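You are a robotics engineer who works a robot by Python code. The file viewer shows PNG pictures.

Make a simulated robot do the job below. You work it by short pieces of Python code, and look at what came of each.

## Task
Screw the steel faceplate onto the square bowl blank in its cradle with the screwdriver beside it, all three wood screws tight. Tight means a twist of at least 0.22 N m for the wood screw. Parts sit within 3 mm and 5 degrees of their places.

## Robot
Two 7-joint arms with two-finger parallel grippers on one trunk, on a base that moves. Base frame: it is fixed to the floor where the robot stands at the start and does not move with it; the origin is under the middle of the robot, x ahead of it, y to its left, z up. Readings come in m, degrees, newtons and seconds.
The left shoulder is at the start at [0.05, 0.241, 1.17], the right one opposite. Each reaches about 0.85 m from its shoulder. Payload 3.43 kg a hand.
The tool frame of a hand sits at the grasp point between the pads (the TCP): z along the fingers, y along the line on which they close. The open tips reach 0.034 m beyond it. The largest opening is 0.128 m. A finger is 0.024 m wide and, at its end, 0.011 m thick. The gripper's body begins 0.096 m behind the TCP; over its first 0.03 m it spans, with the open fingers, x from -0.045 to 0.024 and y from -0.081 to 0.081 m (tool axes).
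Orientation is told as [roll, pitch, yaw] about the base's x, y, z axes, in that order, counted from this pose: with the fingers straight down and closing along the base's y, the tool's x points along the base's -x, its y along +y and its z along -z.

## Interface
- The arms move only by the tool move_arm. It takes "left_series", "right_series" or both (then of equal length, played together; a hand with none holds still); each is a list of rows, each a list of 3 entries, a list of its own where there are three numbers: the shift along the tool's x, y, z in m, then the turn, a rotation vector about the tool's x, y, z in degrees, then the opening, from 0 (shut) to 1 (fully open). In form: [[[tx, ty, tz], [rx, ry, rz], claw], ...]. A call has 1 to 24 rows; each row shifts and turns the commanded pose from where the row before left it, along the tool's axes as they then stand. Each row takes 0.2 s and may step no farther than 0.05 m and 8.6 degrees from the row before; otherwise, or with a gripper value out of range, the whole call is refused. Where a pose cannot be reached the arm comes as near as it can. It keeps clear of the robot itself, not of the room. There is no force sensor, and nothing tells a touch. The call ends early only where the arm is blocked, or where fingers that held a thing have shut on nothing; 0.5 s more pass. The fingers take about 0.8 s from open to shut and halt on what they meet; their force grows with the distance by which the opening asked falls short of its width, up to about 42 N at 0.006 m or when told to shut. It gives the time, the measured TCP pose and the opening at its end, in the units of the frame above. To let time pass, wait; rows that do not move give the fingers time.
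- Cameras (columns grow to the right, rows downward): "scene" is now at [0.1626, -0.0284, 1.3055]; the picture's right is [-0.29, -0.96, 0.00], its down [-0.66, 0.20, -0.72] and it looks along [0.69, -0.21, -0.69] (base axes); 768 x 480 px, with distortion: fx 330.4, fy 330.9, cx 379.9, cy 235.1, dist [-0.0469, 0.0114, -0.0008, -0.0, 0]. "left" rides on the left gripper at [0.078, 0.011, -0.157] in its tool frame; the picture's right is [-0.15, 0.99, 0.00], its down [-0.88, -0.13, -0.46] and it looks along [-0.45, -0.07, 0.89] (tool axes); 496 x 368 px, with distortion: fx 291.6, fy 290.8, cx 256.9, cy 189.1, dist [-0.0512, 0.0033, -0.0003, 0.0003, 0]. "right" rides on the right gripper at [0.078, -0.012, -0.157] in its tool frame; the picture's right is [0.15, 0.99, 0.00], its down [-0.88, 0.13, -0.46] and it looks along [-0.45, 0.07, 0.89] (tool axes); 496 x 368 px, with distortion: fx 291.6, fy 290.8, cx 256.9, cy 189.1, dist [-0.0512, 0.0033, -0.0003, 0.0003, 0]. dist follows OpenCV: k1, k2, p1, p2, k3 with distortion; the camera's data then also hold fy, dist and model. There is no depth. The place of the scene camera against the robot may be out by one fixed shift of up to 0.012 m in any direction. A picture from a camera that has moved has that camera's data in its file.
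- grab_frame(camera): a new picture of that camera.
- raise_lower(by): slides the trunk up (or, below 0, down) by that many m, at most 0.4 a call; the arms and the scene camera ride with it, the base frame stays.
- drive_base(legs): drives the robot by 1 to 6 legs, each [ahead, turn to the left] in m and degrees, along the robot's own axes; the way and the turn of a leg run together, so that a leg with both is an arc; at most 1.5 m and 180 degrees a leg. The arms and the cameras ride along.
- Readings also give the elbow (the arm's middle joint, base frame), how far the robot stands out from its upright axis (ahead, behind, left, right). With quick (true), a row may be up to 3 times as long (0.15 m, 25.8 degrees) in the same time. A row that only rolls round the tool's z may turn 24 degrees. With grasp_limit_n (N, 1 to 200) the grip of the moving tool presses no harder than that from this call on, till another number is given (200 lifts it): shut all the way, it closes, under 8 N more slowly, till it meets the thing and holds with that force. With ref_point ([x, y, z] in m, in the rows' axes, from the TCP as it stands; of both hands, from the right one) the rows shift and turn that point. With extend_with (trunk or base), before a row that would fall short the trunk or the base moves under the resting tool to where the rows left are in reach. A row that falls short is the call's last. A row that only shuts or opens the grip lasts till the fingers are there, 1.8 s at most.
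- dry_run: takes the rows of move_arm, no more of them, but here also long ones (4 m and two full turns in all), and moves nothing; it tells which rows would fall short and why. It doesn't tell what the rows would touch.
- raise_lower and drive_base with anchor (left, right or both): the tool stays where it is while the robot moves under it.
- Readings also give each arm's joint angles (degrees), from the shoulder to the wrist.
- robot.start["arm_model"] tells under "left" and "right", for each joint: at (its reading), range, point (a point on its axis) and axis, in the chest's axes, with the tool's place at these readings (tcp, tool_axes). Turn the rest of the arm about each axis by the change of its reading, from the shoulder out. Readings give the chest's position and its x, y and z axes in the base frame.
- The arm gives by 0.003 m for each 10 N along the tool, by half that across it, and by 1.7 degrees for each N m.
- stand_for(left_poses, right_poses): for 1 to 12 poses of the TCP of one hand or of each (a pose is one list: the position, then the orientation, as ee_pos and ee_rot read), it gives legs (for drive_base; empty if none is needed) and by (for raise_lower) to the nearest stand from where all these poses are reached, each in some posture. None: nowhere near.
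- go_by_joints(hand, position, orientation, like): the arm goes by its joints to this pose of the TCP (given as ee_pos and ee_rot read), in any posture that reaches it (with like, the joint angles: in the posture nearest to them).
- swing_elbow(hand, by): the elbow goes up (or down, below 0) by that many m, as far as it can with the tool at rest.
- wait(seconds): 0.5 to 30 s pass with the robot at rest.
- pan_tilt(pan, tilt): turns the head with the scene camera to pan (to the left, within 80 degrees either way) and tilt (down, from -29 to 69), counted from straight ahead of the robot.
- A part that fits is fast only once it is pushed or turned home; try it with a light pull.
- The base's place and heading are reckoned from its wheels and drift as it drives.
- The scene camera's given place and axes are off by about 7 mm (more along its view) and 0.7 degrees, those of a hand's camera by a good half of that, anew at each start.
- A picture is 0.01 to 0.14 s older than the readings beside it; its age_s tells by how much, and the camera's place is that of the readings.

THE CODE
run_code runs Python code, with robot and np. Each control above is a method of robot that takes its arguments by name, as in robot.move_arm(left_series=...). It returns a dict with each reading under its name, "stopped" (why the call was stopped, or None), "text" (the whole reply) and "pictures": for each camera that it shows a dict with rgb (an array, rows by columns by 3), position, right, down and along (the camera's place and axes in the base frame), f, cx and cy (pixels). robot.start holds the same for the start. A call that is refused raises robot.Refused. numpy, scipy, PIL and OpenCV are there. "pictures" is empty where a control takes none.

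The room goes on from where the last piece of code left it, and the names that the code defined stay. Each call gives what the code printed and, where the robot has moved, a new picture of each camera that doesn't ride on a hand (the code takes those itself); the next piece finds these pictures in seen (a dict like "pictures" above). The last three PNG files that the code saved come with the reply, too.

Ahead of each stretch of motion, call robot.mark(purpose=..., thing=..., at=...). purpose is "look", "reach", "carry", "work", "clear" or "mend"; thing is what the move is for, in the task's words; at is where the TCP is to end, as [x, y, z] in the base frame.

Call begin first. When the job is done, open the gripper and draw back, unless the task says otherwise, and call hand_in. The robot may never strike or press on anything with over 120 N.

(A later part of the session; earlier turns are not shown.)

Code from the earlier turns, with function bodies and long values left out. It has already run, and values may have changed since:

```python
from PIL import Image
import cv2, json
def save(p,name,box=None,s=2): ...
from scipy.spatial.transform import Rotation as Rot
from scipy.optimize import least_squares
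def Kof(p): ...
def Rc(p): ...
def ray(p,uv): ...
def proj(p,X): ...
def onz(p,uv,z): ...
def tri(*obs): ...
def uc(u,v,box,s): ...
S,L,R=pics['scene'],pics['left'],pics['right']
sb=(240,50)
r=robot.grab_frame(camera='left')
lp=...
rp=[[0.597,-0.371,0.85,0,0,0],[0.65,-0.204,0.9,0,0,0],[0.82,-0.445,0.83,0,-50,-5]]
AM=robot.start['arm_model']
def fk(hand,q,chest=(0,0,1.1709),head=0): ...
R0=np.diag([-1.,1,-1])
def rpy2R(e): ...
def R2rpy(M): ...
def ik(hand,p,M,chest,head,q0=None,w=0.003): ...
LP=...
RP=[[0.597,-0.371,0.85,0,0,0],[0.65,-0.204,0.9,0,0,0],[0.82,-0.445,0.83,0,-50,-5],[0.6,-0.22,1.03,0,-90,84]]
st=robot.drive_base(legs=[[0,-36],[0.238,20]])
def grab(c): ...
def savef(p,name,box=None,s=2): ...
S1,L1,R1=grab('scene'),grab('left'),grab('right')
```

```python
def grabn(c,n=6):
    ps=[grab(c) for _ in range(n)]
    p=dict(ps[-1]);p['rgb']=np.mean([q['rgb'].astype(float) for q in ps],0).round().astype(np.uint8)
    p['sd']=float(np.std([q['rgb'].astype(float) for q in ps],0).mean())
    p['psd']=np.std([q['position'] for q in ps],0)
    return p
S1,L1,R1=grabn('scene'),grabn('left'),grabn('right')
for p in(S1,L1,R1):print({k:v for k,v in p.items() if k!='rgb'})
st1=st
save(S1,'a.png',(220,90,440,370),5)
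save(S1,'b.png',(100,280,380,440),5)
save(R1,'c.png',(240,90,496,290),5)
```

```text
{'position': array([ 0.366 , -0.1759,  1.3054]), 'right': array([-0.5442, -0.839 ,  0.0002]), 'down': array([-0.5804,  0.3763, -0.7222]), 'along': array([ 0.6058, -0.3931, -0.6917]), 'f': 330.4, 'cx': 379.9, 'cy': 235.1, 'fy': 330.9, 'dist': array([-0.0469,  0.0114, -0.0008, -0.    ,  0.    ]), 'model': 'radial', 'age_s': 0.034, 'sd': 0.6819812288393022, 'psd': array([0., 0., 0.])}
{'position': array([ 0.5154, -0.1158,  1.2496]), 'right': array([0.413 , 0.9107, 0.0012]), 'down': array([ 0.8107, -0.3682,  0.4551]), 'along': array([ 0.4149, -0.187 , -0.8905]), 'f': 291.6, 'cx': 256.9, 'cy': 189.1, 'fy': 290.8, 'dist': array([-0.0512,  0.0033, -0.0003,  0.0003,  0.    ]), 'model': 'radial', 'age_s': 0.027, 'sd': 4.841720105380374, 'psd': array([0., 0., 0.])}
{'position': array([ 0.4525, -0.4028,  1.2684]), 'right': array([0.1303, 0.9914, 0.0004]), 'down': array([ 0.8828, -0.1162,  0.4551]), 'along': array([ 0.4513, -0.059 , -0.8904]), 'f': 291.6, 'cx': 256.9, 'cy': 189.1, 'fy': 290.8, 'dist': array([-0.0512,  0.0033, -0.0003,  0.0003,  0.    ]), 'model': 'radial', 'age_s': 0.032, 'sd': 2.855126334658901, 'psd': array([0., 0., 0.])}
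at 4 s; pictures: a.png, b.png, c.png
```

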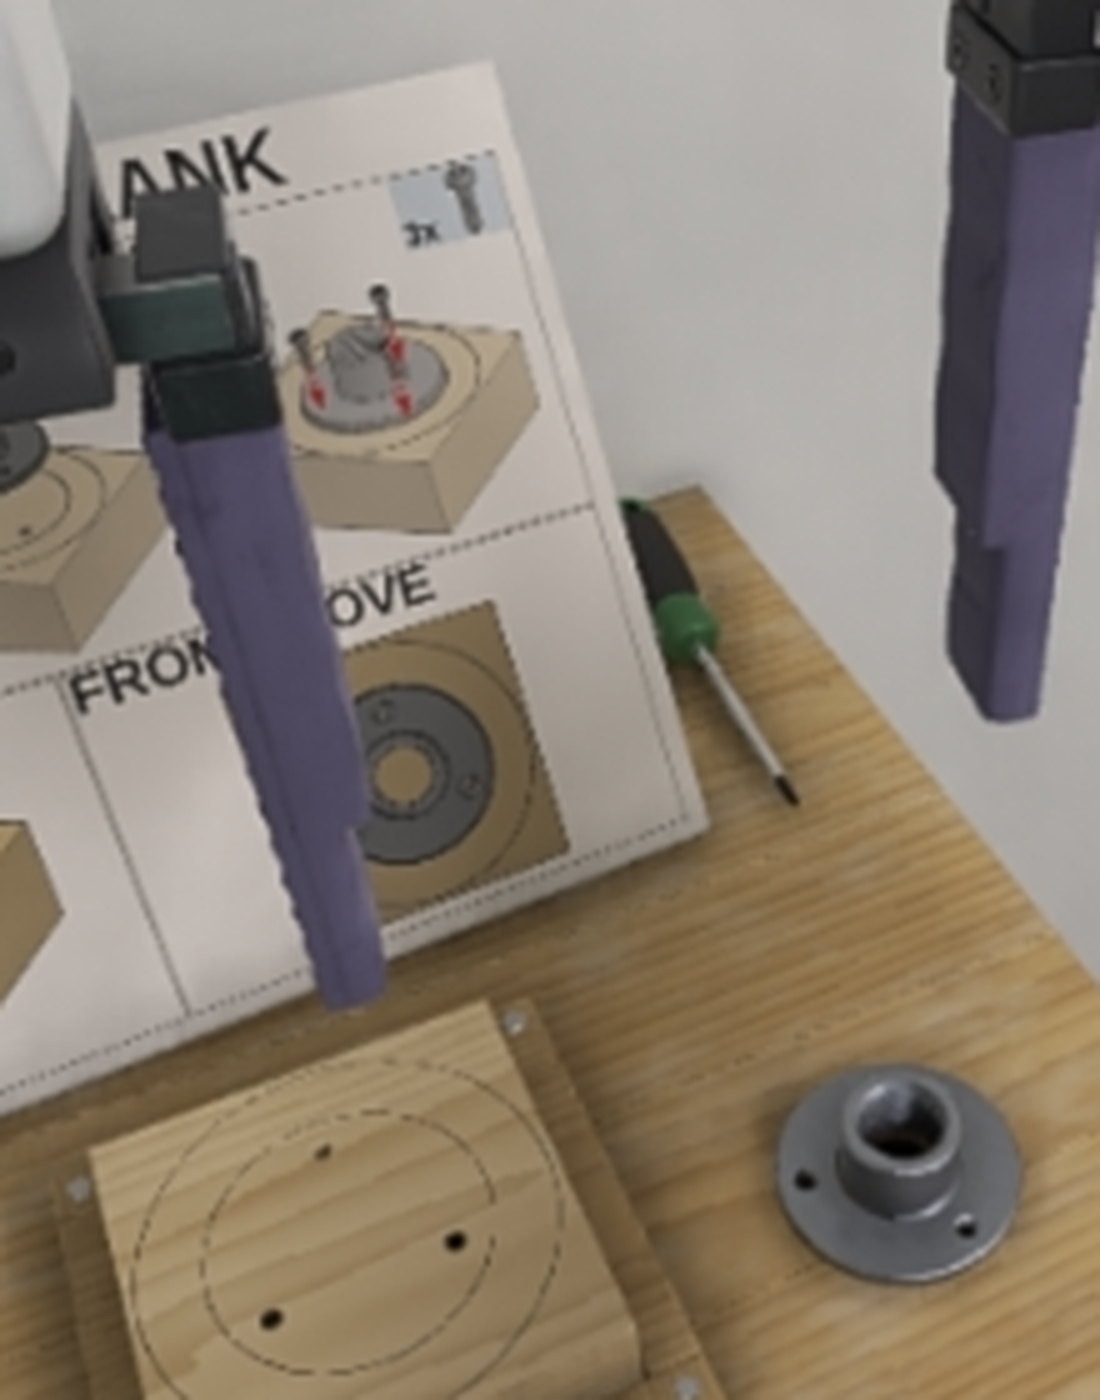

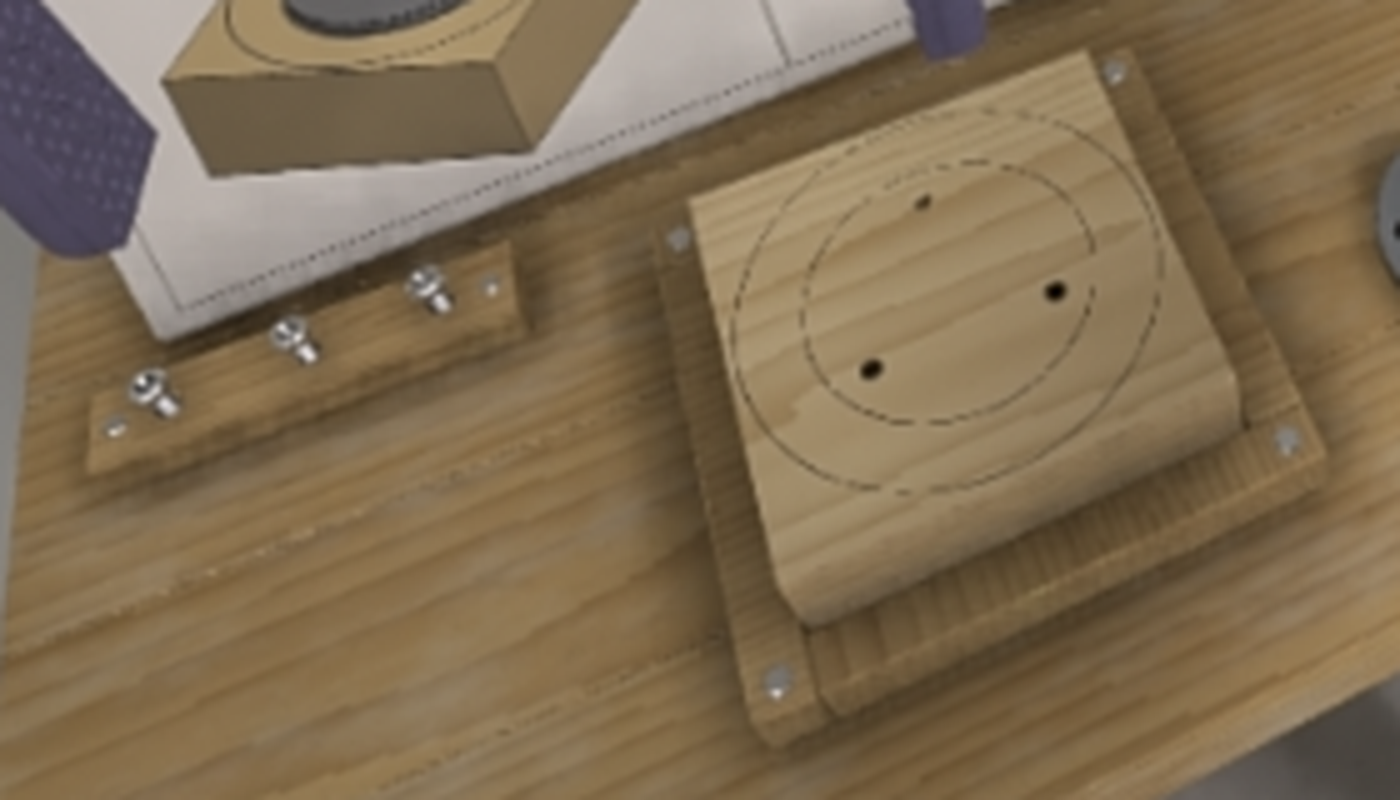

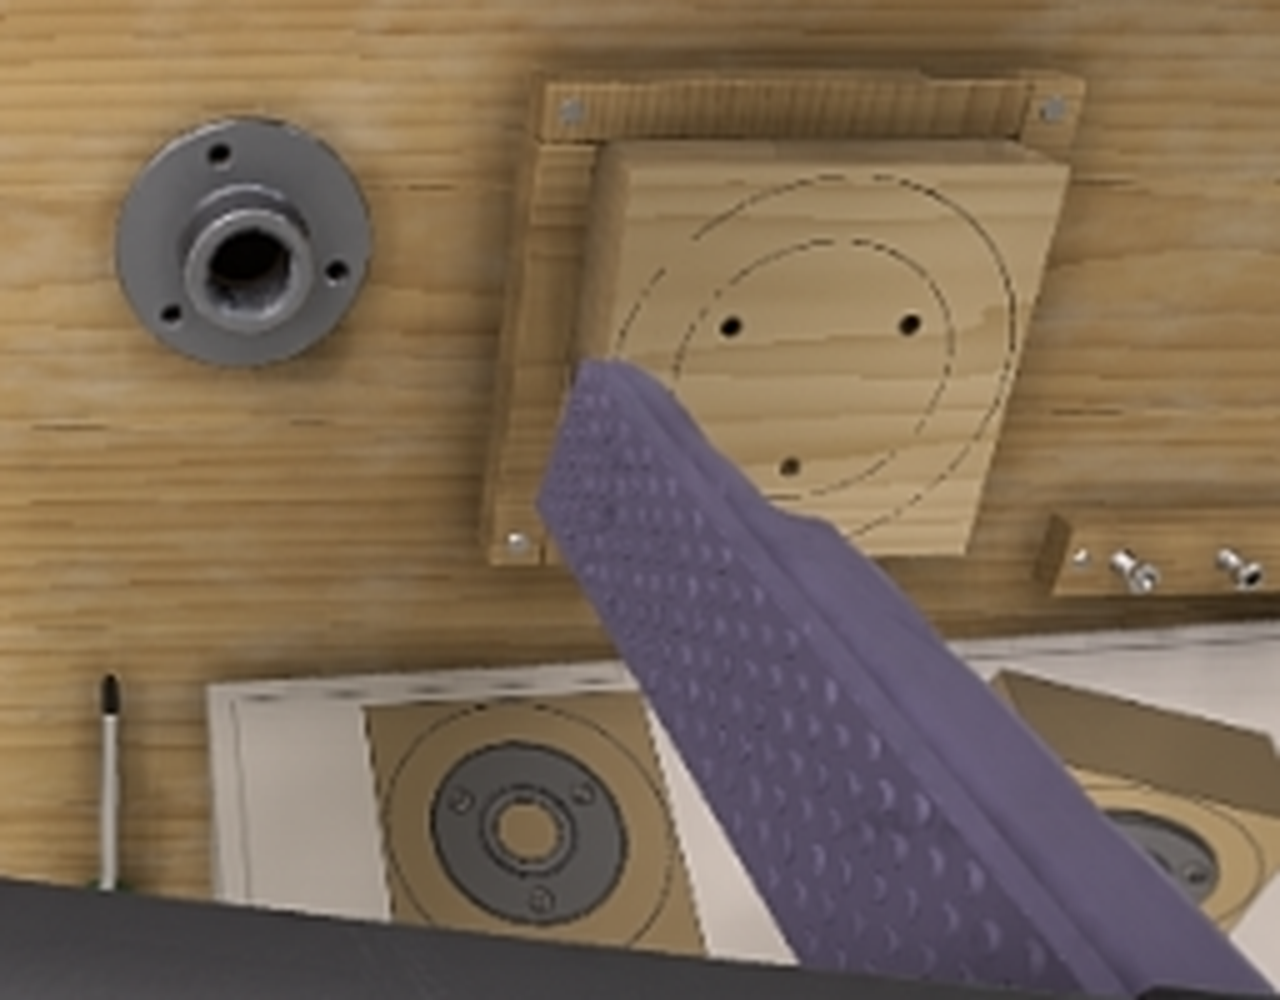

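```python
save(L1,'a.png',(90,60,370,270),5)
def toolT(st,h): return np.array(st[h+'_ee_pos']),rpy2R(st[h+'_ee_rot'])
def over(p,pts,name,box,s,cols=None,rad=2):
    im=Image.fromarray(p['rgb']).crop(box);im=np.array(im.resize((int(im.width*s),int(im.height*s)),Image.BICUBIC))
    if len(pts):
        uv=proj(p,np.array(pts,float))
        for i,(u,v) in enumerate(uv):
            if abs(u)<5000 and abs(v)<5000: cv2.circle(im,(int(round((u-box[0]+.5)*s-.5)),int(round((v-box[1]+.5)*s-.5))),rad,(255,0,0) if cols is None else cols[i],-1)
    if name: Image.fromarray(im).save(name)
    return im
for h,p,n in(('left',L1,'b.png'),('right',R1,'c.png')):
    t,M=toolT(st,h);w=st[h+'_opening']/2
    pts=[t+M@np.array([x,s*(w+d),z]) for x in(-.012,.012) for s in(-1,1) for d in(0,.011) for z in(0.034,)]+[t+M@np.array([x,s*w,z]) for x in(-.012,.012) for s in(-1,1) for z in(0.02,0,-.02,-.04)]
    a=over(p,pts,None,(110,110,200,230),8);b=over(p,pts,None,(325,110,415,230),8)
    Image.fromarray(np.hstack([a,b])).save(n)
    print(M.T@(p['position']-t), M.T@Rc(p))
```

```text
[ 0.0793  0.0116 -0.1567] [[-0.1477 -0.8806 -0.4503]
 [ 0.989  -0.132  -0.0662]
 [-0.0012 -0.4551  0.8904]]
[ 0.0771 -0.0115 -0.1572] [[ 0.1463 -0.8817 -0.4486]
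 [ 0.9892  0.1309  0.0654]
 [ 0.0011 -0.4534  0.8913]]
at 4 s; pictures: a.png, b.png, c.png
```

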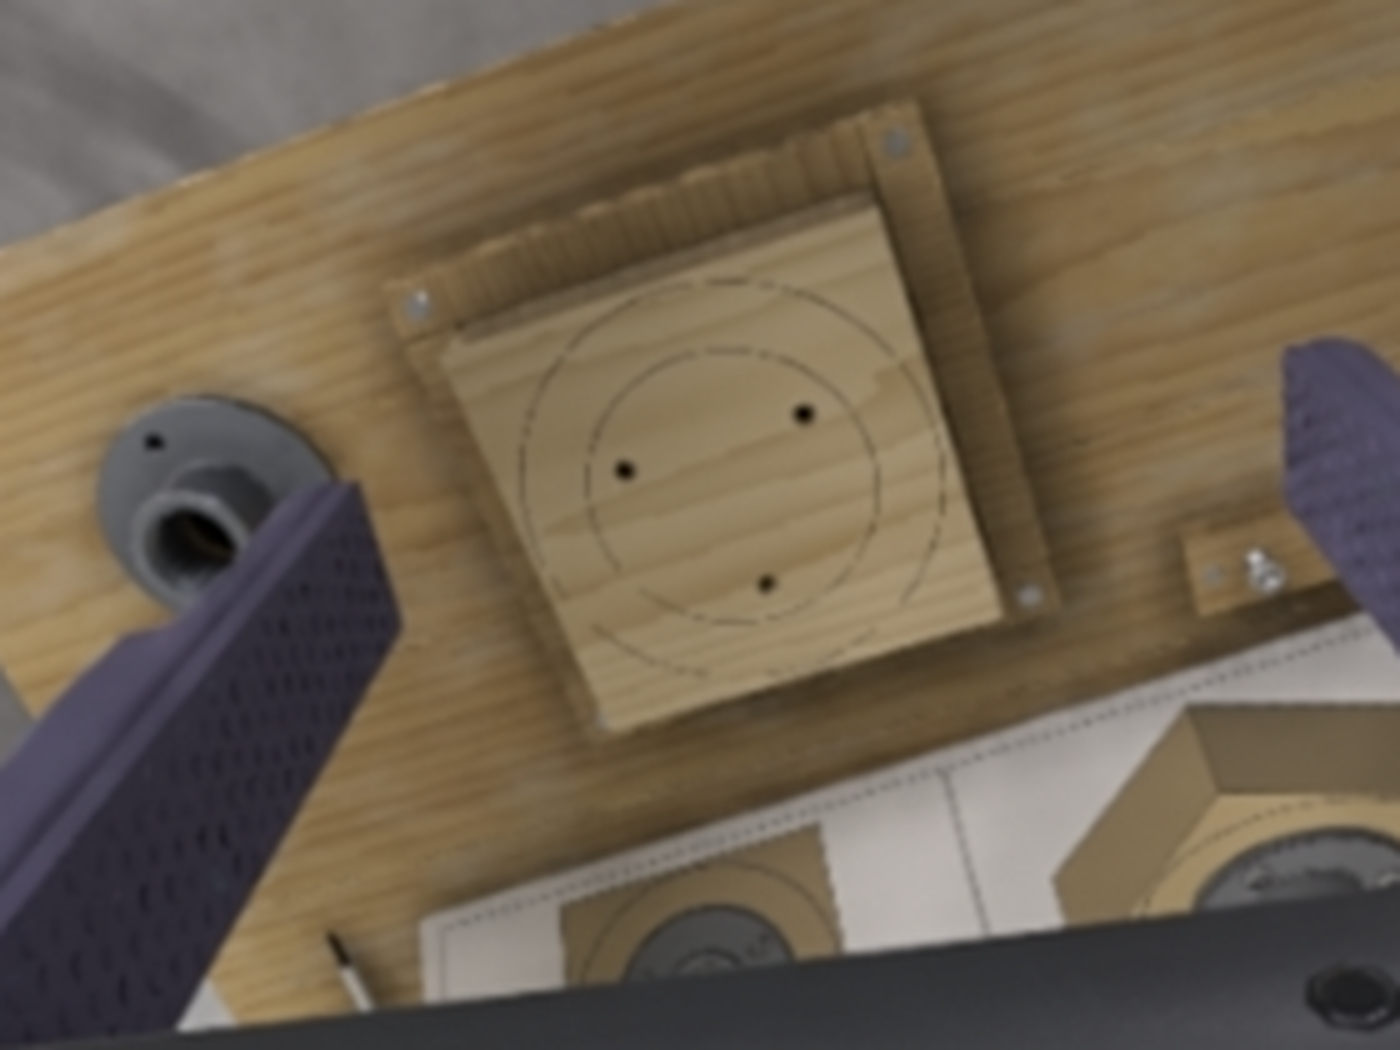

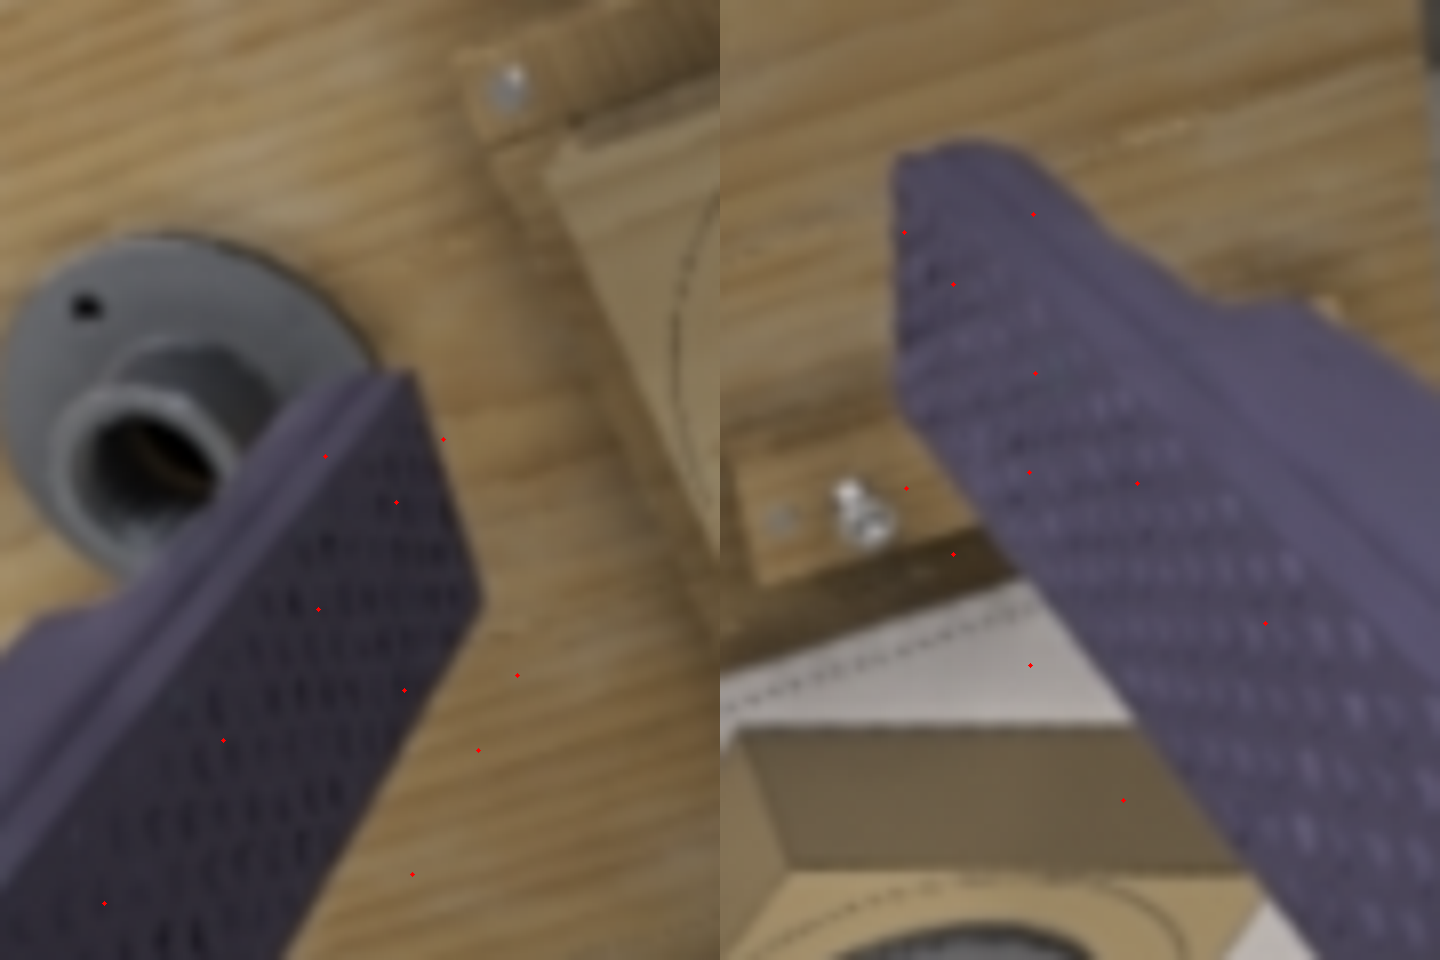

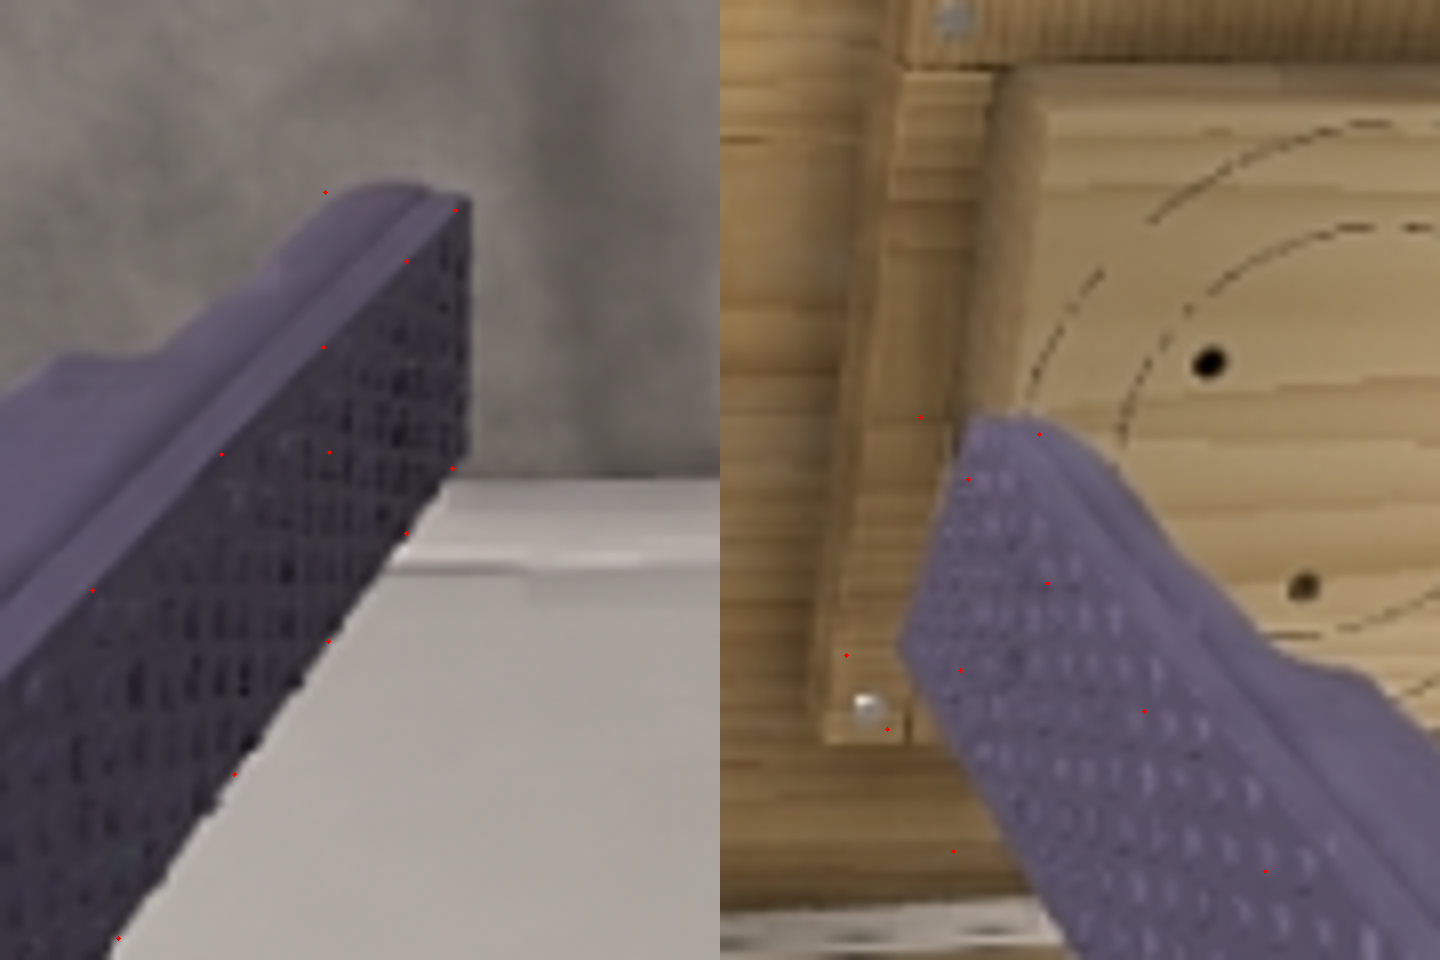

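```python
def blob(p,uv,r=4,dark=True):
    g=p['rgb'].astype(float)[...,0] if dark else p['rgb'].astype(float)[...,2]-0.6*p['rgb'].astype(float)[...,0]
    u,v=uv
    for _ in range(4):
        x0,y0=int(round(u)),int(round(v));n=int(r+3)
        yy,xx=np.mgrid[y0-n:y0+n+1,x0-n:x0+n+1];G=g[y0-n:y0+n+1,x0-n:x0+n+1]
        d=np.hypot(xx-u,yy-v);bg=np.median(G[(d>r)&(d<r+2)])
        w=(bg-G) if dark else (G-bg);w=w*(d<=r);w=np.clip(w-0.25*w.max(),0,0.55*w.max())
        u,v=(w*xx).sum()/w.sum(),(w*yy).sum()/w.sum()
    return (u,v)
V={};OBS=[];FOBS=[]
def addview(n,cam,p,st,stand=1): V[n]=dict(cam=cam,p=p,st=st,stand=stand)
def ob(n,l,uv,sig=0.4):
    global OBS
    OBS=[o for o in OBS if not(o[0]==n and o[1]==l)];OBS.append((n,l,np.array(uv,float),sig))
addview('S0','scene',S,robot.start,0);addview('R0','right',R,robot.start,0)
addview('S1','scene',S1,st1);addview('L1','left',L1,st1);addview('R1','right',R1,st1)
def obs(n,box,s,dark={},light={},man={},r=4,sig=.6):
    p=V[n]['p']
    for l,a in dark.items(): ob(n,l,blob(p,uc(*a,box,s),r),0.3)
    for l,a in light.items(): ob(n,l,blob(p,uc(*a,box,s),r,False),0.5)
    for l,a in man.items(): ob(n,l,uc(*a,box,s),sig)
obs('S0',sb,4,dict(A=(561,711),B=(668,698),C=(595,646)),dict(nFL=(487,852),nFR=(785,810),nBL=(446,655)),dict(tFR=(1199,853),tFL=(57,1043),tBR=(853,382),tip=(893,556),cBR=(836,560),bBL=(466,624),neck=(845,462),s1=(310,648),s2=(240,658)),r=3)
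obs('R0',(0,0),2,dict(A=(513,495),B=(452,482)),dict(nFL=(581,434),nFR=(417,396)),dict(tFR=(193,274)),r=3)
obs('S1',(100,280),5,dict(A=(872,369),B=(1055,291),C=(923,202)),dict(nFL=(777,682),nFR=(1287,440),nBL=(679,239),nBR=(1115,72),n1=(490,288),n2=(115,428)),dict(bBL=(690,200),bBR=(1088,48),s1=(425,283),s2=(288,334),s3=(148,387),cBL=(163,342)))
obs('S1',(220,90),5,dict(f1=(805,1181),f2=(966,1228)),{},dict(tip=(797,804),neck=(700,648),tBR=(700,485),cBR=(709,826)))
obs('S1',(0,0),1,man=dict(tFR=(486.5,346.5)),sig=1)
obs('R1',(240,90),5,dict(A=(910,324),B=(731,326),C=(790,466),f1=(337,270),f2=(219,153),f3=(171,314)),dict(nFL=(1053,109),nFR=(572,111),nBR=(517,542),n1=(1080,556)),dict(bBL=(965,554),tip=(110,673),cBR=(207,685),s1=(1143,578),s2=(1247,574)))
obs('R1',(0,0),2,man=dict(tFR=(439,147)))
obs('L1',(90,60),5,dict(A=(804,413),B=(625,470),C=(766,583),f2=(153,441)),dict(nFL=(896,143),nFR=(418,305),nBL=(1029,595),n1=(1214,574)),dict(bBL=(1003,617),tip=(329,931),cBR=(421,917),s1=(1267,575)))
obs('L1',(0,0),2,man=dict(tFR=(97,254)))
def fob(h,w,sx,sy,uv): FOBS.append((h,w,sx,sy,np.array(uv)))
fob('left',.128,1,-1,uc(414,370,(110,110),8));fob('left',.128,-1,-1,uc(486,603,(110,110),8));fob('left',.128,1,1,uc(172,153,(325,110),8));fob('left',.128,-1,1,uc(172,402,(325,110),8))
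fob('right',.128,1,-1,uc(472,196,(110,110),8));fob('right',.128,-1,-1,uc(470,453,(110,110),8));fob('right',.128,1,1,uc(251,414,(325,110),8));fob('right',.128,-1,1,uc(177,650,(325,110),8))
def orth(M):
    u,_,v=np.linalg.svd(M);return u@v
NOM={'left':(np.array([.0783,.0115,-.157]),orth(np.array([[-.146,.9893,0],[-.8807,-.13,-.4555],[-.4506,-.0665,.8902]]).T)),
     'right':(np.array([.0783,-.0115,-.157]),orth(np.array([[.146,.9893,0],[-.8807,.13,-.4555],[-.4506,.0665,.8902]]).T))}
def rv(v): return Rot.from_rotvec(v).as_matrix()
def toolest(h,p,st):
    t,M=toolT(st,h);M2=Rc(p)@NOM[h][1].T;Mm=orth(M+M2);t2=p['position']-Mm@NOM[h][0]
    return (t+t2)/2,Mm
MNT={c:np.zeros(6) for c in('left','right','scene')};LM={};VD={};EX=dict(b=np.zeros(3),f=np.zeros(4))
def camtool(h,m=None):
    m=MNT[h] if m is None else m
    return NOM[h][0]+m[:3],rv(m[3:])@NOM[h][1]
def campose(v,m,d,b):
    if v['cam']=='scene':
        M=Rc(v['p']);o=v['p']['position']+M@m[:3]+d[:3];M=rv(d[3:])@M@rv(m[3:])
    else:
        if 'T' not in v: v['T']=toolest(v['cam'],v['p'],v['st'])
        t,Mt=v['T'];t=t+d[:3];Mt=rv(d[3:])@Mt;c,Mc=camtool(v['cam'],m);o=t+Mt@c;M=Mt@Mc
    if v['stand']==0:
        H=rv([0,0,b[2]]);o=H@o+np.r_[b[:2],0];M=H@M
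    return o,M
def pj(p,o,M,X):
    c=(np.atleast_2d(X)-o)@M;x=c[:,0]/c[:,2];y=c[:,1]/c[:,2];k1,k2,p1,p2,_=p['dist'];r2=x*x+y*y;k=1+k1*r2+k2*r2*r2
    return np.c_[p['f']*(x*k+2*p1*x*y+p2*(r2+2*x*x))+p['cx'],p['fy']*(y*k+p1*(r2+2*y*y)+2*p2*x*y)+p['cy']]
def mk(p,o,M):
    q=dict(p);q.update(position=o,right=M[:,0],down=M[:,1],along=M[:,2]);return q
def cv(n):
    v=V[n];return mk(v['p'],*campose(v,MNT[v['cam']],VD.get(n,np.zeros(6)),EX['b']))
def ct(h,p): return mk(p,*camtool(h))
SAMEZ=[['A','B','C','bBL','bBR'],['nFL','nFR','nBL','nBR'],['f1','f2','f3'],['s1','s2','s3'],['n1','n2'],['tFR','tFL','tBR'],['cBL','cBR']]
def BA(verbose=True):
    ls=sorted({o[1] for o in OBS});vs=[n for n in V if any(o[0]==n for o in OBS)]
    for l in ls:
        if l not in LM:
            oo=[(cv(o[0]),o[2]) for o in OBS if o[1]==l]
            LM[l]=tri(*oo)[0] if len(oo)>1 else onz(*oo[0],.82)
    x0=np.concatenate([MNT['left'],MNT['right'],MNT['scene'],EX['b'],EX['f']]+[VD.get(n,np.zeros(6)) for n in vs]+[LM[l] for l in ls])
    G={n:([ls.index(o[1]) for o in OBS if o[0]==n],np.array([o[2] for o in OBS if o[0]==n]),np.array([o[3] for o in OBS if o[0]==n])) for n in vs}
    def un(x): return dict(left=x[:6],right=x[6:12],scene=x[12:18]),x[18:21],x[21:25],x[25:25+6*len(vs)].reshape(-1,6),x[25+6*len(vs):].reshape(-1,3)
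    def f(x,show=False):
        m,b,fg,D,X=un(x);r=[]
        for i,n in enumerate(vs):
            v=V[n];o,M=campose(v,m[v['cam']],D[i],b);e=pj(v['p'],o,M,X[G[n][0]])-G[n][1]
            if show: print(n,'rms %.2f'%np.sqrt((e**2).mean()),[(ls[j],ee.round(1)) for j,ee in zip(G[n][0],e) if np.abs(ee).max()>1],(D[i,:3]*1e3).round(1))
            r+=[(e/G[n][2][:,None]).ravel(),D[i,:3]/.0005,D[i,3:]/.001]
        CT={h:camtool(h,m[h]) for h in('left','right')}
        for h,w,sx,sy,uv in FOBS:
            e=pj(L1,*CT[h],[sx*(.012+fg[0])+fg[3],sy*(w/2+fg[1]),.034+fg[2]])[0]-uv;r.append(e/.5)
            if show and np.abs(e).max()>1:print('finger',h,w,sx,sy,e)
        for h in('left','right'): r+=[m[h][:3]/.003,m[h][3:]/.006]
        r+=[m['scene'][:3]/.008,m['scene'][3:]/.01,b/[.01,.01,.02],fg/[.0005,.001,.0007,.0003]]
        for g in SAMEZ:
            z=np.array([X[ls.index(l),2] for l in g if l in ls])
            if len(z)>1:r.append((z-z.mean())/.0003)
        r.append((X[:,2]-.83)/1.)
        return np.concatenate(r)
    s=least_squares(f,x0,x_scale=0.001,loss='soft_l1',f_scale=2)
    m,b,fg,D,X=un(s.x);MNT.update(m);EX.update(b=b,f=fg)
    for i,n in enumerate(vs):VD[n]=D[i]
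    for i,l in enumerate(ls):LM[l]=X[i]
    if verbose:
        f(s.x,True);sd=un(np.sqrt(np.diag(np.linalg.pinv(s.jac.T@s.jac))))
        for c in m:print(c,(m[c][:3]*1e3).round(1),np.degrees(m[c][3:]).round(2),'sd',(sd[0][c][:3]*1e3).round(1),np.degrees(sd[0][c][3:]).round(2))
        print(b,fg)
        for i,l in enumerate(ls):print(l,LM[l],(sd[4][i]*1e3).round(1))
BA()
```

```text
S0 rms 0.20 [] [-0.   0.1 -0. ]
R0 rms 0.14 [] [ 0.1 -0.1 -0. ]
S1 rms 0.13 [] [ 0.  -0.2 -0. ]
L1 rms 0.19 [] [0.  0.  0.2]
R1 rms 0.24 [] [-0.   0.1 -0.2]
left [-4.2  1.5 -3.2] [-0.04 -0.21  0.23] sd [1.1 0.9 1.9] [0.22 0.23 0.14]
right [-3.1 -1.5  1.3] [ 0.46  0.12 -0.06] sd [1.1 0.8 1.8] [0.2  0.21 0.13]
scene [2.8 5.4 9.3] [0.5  0.45 0.13] sd [2.  2.4 2.1] [0.23 0.22 0.17]
[ 0.0022  0.0045 -0.0028] [-0.0003  0.001   0.      0.0001]
A [ 0.6363 -0.1784  0.8519] [1.3 0.9 2.7]
B [ 0.6302 -0.2333  0.8519] [1.3 0.9 2.7]
C [ 0.6802 -0.2114  0.8519] [1.5 0.9 2.7]
bBL [ 0.7203 -0.1505  0.852 ] [1.8 1.1 2.7]
bBR [ 0.7063 -0.2805  0.8519] [2.  1.4 2.7]
cBL [0.7947 0.0122 0.8078] [3.4 2.4 3.9]
cBR [ 0.7696 -0.4033  0.8078] [2.7 1.6 3.9]
f1 [ 0.6131 -0.3461  0.8072] [1.5 1.  3. ]
f2 [ 0.5693 -0.3806  0.8071] [1.4 1.  3. ]
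f3 [ 0.6209 -0.4012  0.8072] [1.6 1.2 3. ]
n1 [ 0.7517 -0.0846  0.8166] [2.5 1.5 4. ]
n2 [0.7636 0.024  0.8166] [2.9 2.3 4. ]
nBL [ 0.7319 -0.1419  0.8217] [2.  1.2 2.9]
nBR [ 0.7148 -0.2905  0.8217] [2.  1.1 2.9]
nFL [ 0.5828 -0.1247  0.8217] [1.4 1.1 2.9]
nFR [ 0.5663 -0.2736  0.8217] [1.3 1.  2.9]
neck [ 0.8534 -0.4497  0.8209] [8.8 5.1 7.9]
s1 [ 0.7539 -0.0692  0.8285] [2.3 1.5 3.6]
s2 [ 0.7579 -0.03    0.8285] [2.4 1.7 3.6]
s3 [0.7625 0.0094 0.8285] [2.7 2.1 3.6]
tBR [ 0.9824 -0.5252  0.8034] [5.3 3.2 3.6]
tFL [0.5467 0.0824 0.8034] [3.2 2.3 3.6]
tFR [ 0.4888 -0.4692  0.8034] [1.5 1.6 3.6]
tip [ 0.7596 -0.4389  0.8091] [2.6 1.8 3.9]
at 4 s; pictures: none, as the robot has not moved
```

```python
def circ(c,r,z,n=36): return [[c[0]+r*np.cos(a),c[1]+r*np.sin(a),z] for a in np.linspace(0,2*np.pi,n,endpoint=False)]
print('hubtop',tri((cv('S1'),uc(901,1122,(220,90),5)),(cv('R1'),uc(249,271,(240,90),5)),(cv('S0'),uc(596,776,(400,130),8))))
fc=(LM['f1']+LM['f2']+LM['f3'])/3
pts=circ(fc,.0425,.808)+circ(fc,.02,.834)+circ(fc,.02,.808,12)
a=over(cv('S1'),pts,None,(365,290,435,360),10);b=over(cv('R1'),pts,None,(255,105,325,175),10)
Image.fromarray(np.hstack([a,b])).save('a.png')
print('card pt (3)',tri((cv('S0'),uc(657,200,sb,4)),(cv('S1'),uc(299,338,(220,90),5))))
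print('card K',tri((cv('S0'),uc(668,104,sb,4)),(cv('S1'),uc(289,180,(220,90),5))))
for z in(1.04,1.06,1.08,1.1):print(onz(cv('S1'),uc(491,62,(220,90),5),z),onz(cv('S0'),uc(59,107,sb,4),z))
print('handle end',onz(cv('S1'),uc(625,510,(220,90),5),.82),'neck',onz(cv('S1'),uc(700,648,(220,90),5),.817))
```

```text
hubtop (array([ 0.6014, -0.3762,  0.832 ]), [0.0004, 0.0001, 0.0004])
card pt (3) (array([ 0.8851, -0.3149,  1.002 ]), [0.0007, 0.0007])
card K (array([ 0.9122, -0.3301,  1.0456]), [0.0001, 0.0001])
[ 0.9824 -0.4389  1.04  ] [1.0346 0.0071 1.04  ]
[ 0.9341 -0.4186  1.06  ] [0.9666 0.0043 1.06  ]
[ 0.8859 -0.3983  1.08  ] [0.8985 0.0016 1.08  ]
[ 0.8376 -0.378   1.1   ] [ 0.8305 -0.0011  1.1   ]
handle end [ 0.9634 -0.4724  0.82  ] neck [ 0.8576 -0.4518  0.817 ]
at 4 s; pictures: a.png
```

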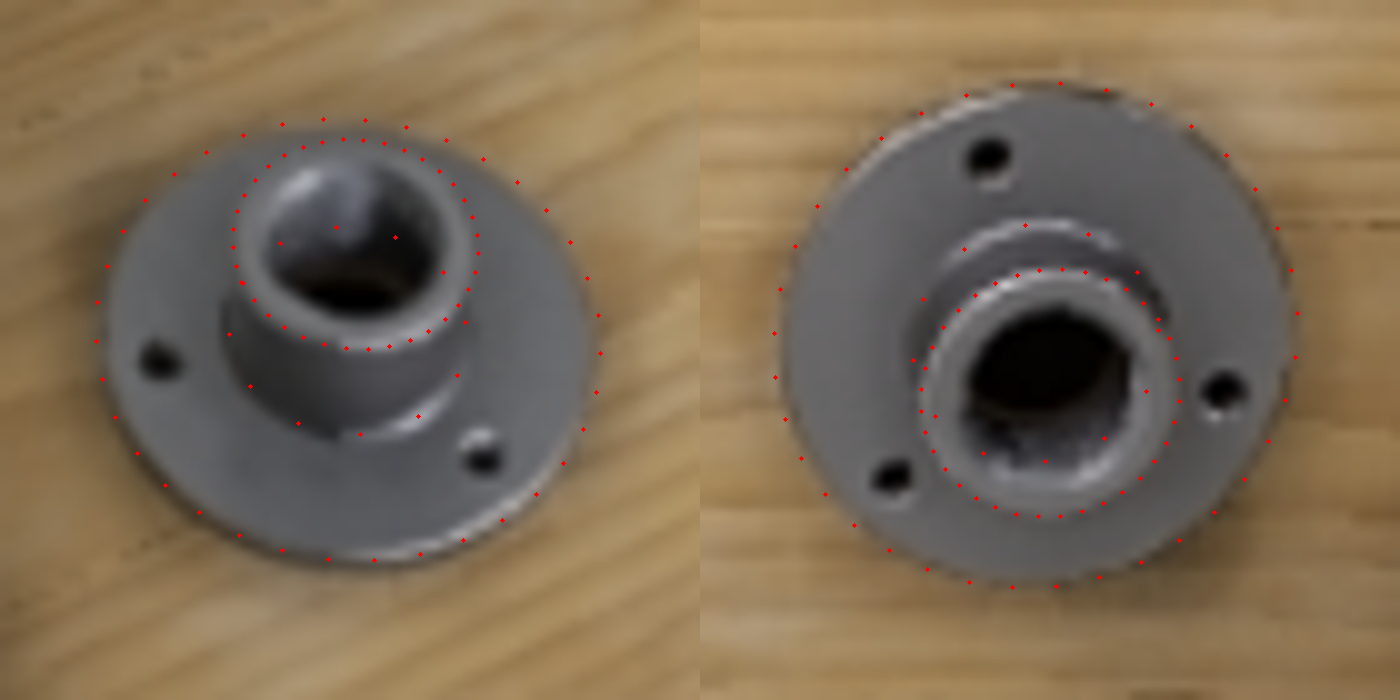

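```python
from scipy.spatial.transform import Slerp
CMD={h:[*toolest(h,p,st1),1.0] for h,p in(('left',L1),('right',R1))}
def Y(a): return rpy2R([0,0,a])
def dense(h,wps,blend):
    P=[CMD[h][0]]+[np.array(w[0],float) for w in wps];Ms=[CMD[h][1]];C=[CMD[h][2]]
    for w in wps:
        Ms.append(Ms[-1] if w[1] is None else w[1]);C.append(C[-1] if len(w)<3 or w[2] is None else min(1,w[2]/.128))
    ln=[max(np.linalg.norm(P[i+1]-P[i])/.05,np.degrees(Rot.from_matrix(Ms[i].T@Ms[i+1]).magnitude())/8.6,1e-3) for i in range(len(wps))]
    s=np.r_[0,np.cumsum(ln)];sl=Slerp(s,Rot.from_matrix(np.array(Ms)));P=np.array(P)
    def lin(u): return np.array([np.interp(u,s,P[:,k]) for k in range(3)])
    def at(u):
        u=min(max(u,0),s[-1]);p=lin(u)
        for i in range(1,len(wps)):
            b=min(blend,ln[i-1]/2,ln[i]/2)
            if b>0 and abs(u-s[i])<b:
                t=(u-s[i]+b)/(2*b);p=(1-t)**2*lin(s[i]-b)+2*t*(1-t)*P[i]+t*t*lin(s[i]+b)
        return p,sl(u).as_matrix(),float(np.interp(u,s,C))
    return at,s[-1]
def prof(n):
    k=np.arange(n);w=np.minimum(1,np.minimum(k+1,n-k)/2.5) if n>2 else np.ones(n);return np.cumsum(w)/w.sum()
def torows(h,poses):
    t,M,_=CMD[h];rows=[]
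    for p,N,c in poses:
        rows.append([[float(x) for x in M.T@(p-t)],[float(x) for x in np.degrees(Rot.from_matrix(M.T@N).as_rotvec())],float(c)]);t,M=p,N
    return rows
def plan(speed=.8,n=None,blend=1.0,**hs):
    D={h:dense(h,w,blend) for h,w in hs.items()};Lm=max(d[1] for d in D.values());n=n or 1
    while np.diff(np.r_[0,prof(n)]).max()*Lm>speed:n+=1
    return {h:[at(u*l) for u in prof(n)] for h,(at,l) in D.items()}
def report(st,hs):
    for h in hs:
        t,M=toolT(st,h)
        print(h,t,st[h+'_ee_rot'],'open',st[h+'_opening'],'err mm',((t-CMD[h][0])*1e3).round(1),'deg',np.degrees(Rot.from_matrix(M@CMD[h][1].T).as_rotvec()).round(2),'q',st[h+'_joint angles'])
    print('t',st['clock'],'chest',st['chest position'],'stopped',st['stopped'])
def play(P,quiet=False,**kw):
    global st
    n=len(next(iter(P.values())))
    for i in range(0,n,24):
        st=robot.move_arm(**{h+'_series':torows(h,p[i:i+24]) for h,p in P.items()},**kw)
        for h,p in P.items():CMD[h]=list(p[i:i+24][-1])
        if st['stopped']: print(st['text']);break
    if not quiet: report(st,P.keys())
    return st
def dry(P): 
    r=robot.dry_run(**{h+'_series':torows(h,p if len(p)<=24 else p[(len(p)-1)%2::2]) for h,p in P.items()});print(r['text']);return r
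def grip(h,w,**kw): return play({h:[(CMD[h][0],CMD[h][1],w/.128)]},**kw)
P=plan(right=[([.6012,-.376,.897],Y(-51.8),.075)],left=[([.745,.009,.93],Y(-66.7),.03)])
print(len(P['left']));r=dry(P)
robot.mark(purpose="reach",thing="steel faceplate",at=[.6012,-.376,.897])
st=play(P);print(st['text'],list(st['pictures']))
S2,L2,R2=grabn('scene',2),grabn('left'),grabn('right');st2=st
save(L2,'l.png',None,2.5);save(R2,'r.png',None,2.5)
```

```text
9
left hand would fall short: row 8, 9 (row 8: joint 7 at its end (1 is at the shoulder); short by 0.012 m and 2.0 degrees; another posture of the arm reaches the last pose; with extend_with the robot looks for a place from which the rows are in reach)
right [ 0.5973 -0.3785  0.9058] [-0.1, 0.2, -49.7] open 0.0784 err mm [-3.9 -2.5  8.8] deg [0.09 0.2  2.1 ] q [86.8, 39.8, -91.1, 105.5, -93.0, 87.7, -80.4]
left [ 0.7309 -0.008   0.9489] [0.3, 0.0, -61.7] open 0.0351 err mm [-14.1 -17.   18.9] deg [ 0.13 -0.27  5.  ] q [90.2, 48.6, -87.8, 101.7, -89.7, 92.3, -172.6]
t 6.0 chest [0.2181, -0.1058, 1.169] stopped None
clock: 6.0
left_ee_pos: [0.7309, -0.008, 0.9489]
left_ee_rot: [0.3, 0.0, -61.7]
left_opening: 0.0351
left_joint angles: [90.2, 48.6, -87.8, 101.7, -89.7, 92.3, -172.6]
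left_elbow: [0.604, 0.2659, 1.1715]
left hand out of reach, approached as far as the arm can: row 8 (row 8: joint 7 at its end (1 is at the shoulder); short by 0.013 m and 2.0 degrees)
right_ee_pos: [0.5973, -0.3785, 0.9058]
right_ee_rot: [-0.1, 0.2, -49.7]
right_opening: 0.0784
right_joint angles: [86.8, 39.8, -91.1, 105.5, -93.0, 87.7, -80.4]
right_elbow: [0.3912, -0.5955, 1.1561]
left joints allow a turn about the tool's z of: [0.0, -340.0]
right joints allow a turn about the tool's z of: [250.0, -90.0]
trunk travel left (down, up): [-0.341, 0.06]
robot x, y, heading: [0.2198, -0.104, -16.0]
stands out: [0.53, 0.28, 0.523, 0.483]
chest position: [0.2181, -0.1058, 1.169]
chest axes: [[0.9617, -0.2741, 0.0001], [0.2741, 0.9617, 0.0], [-0.0001, 0.0, 1.0]]
head pan, tilt: [-17.0, 43.7] []
at 6 s; pictures: scene, l.png, r.png
```

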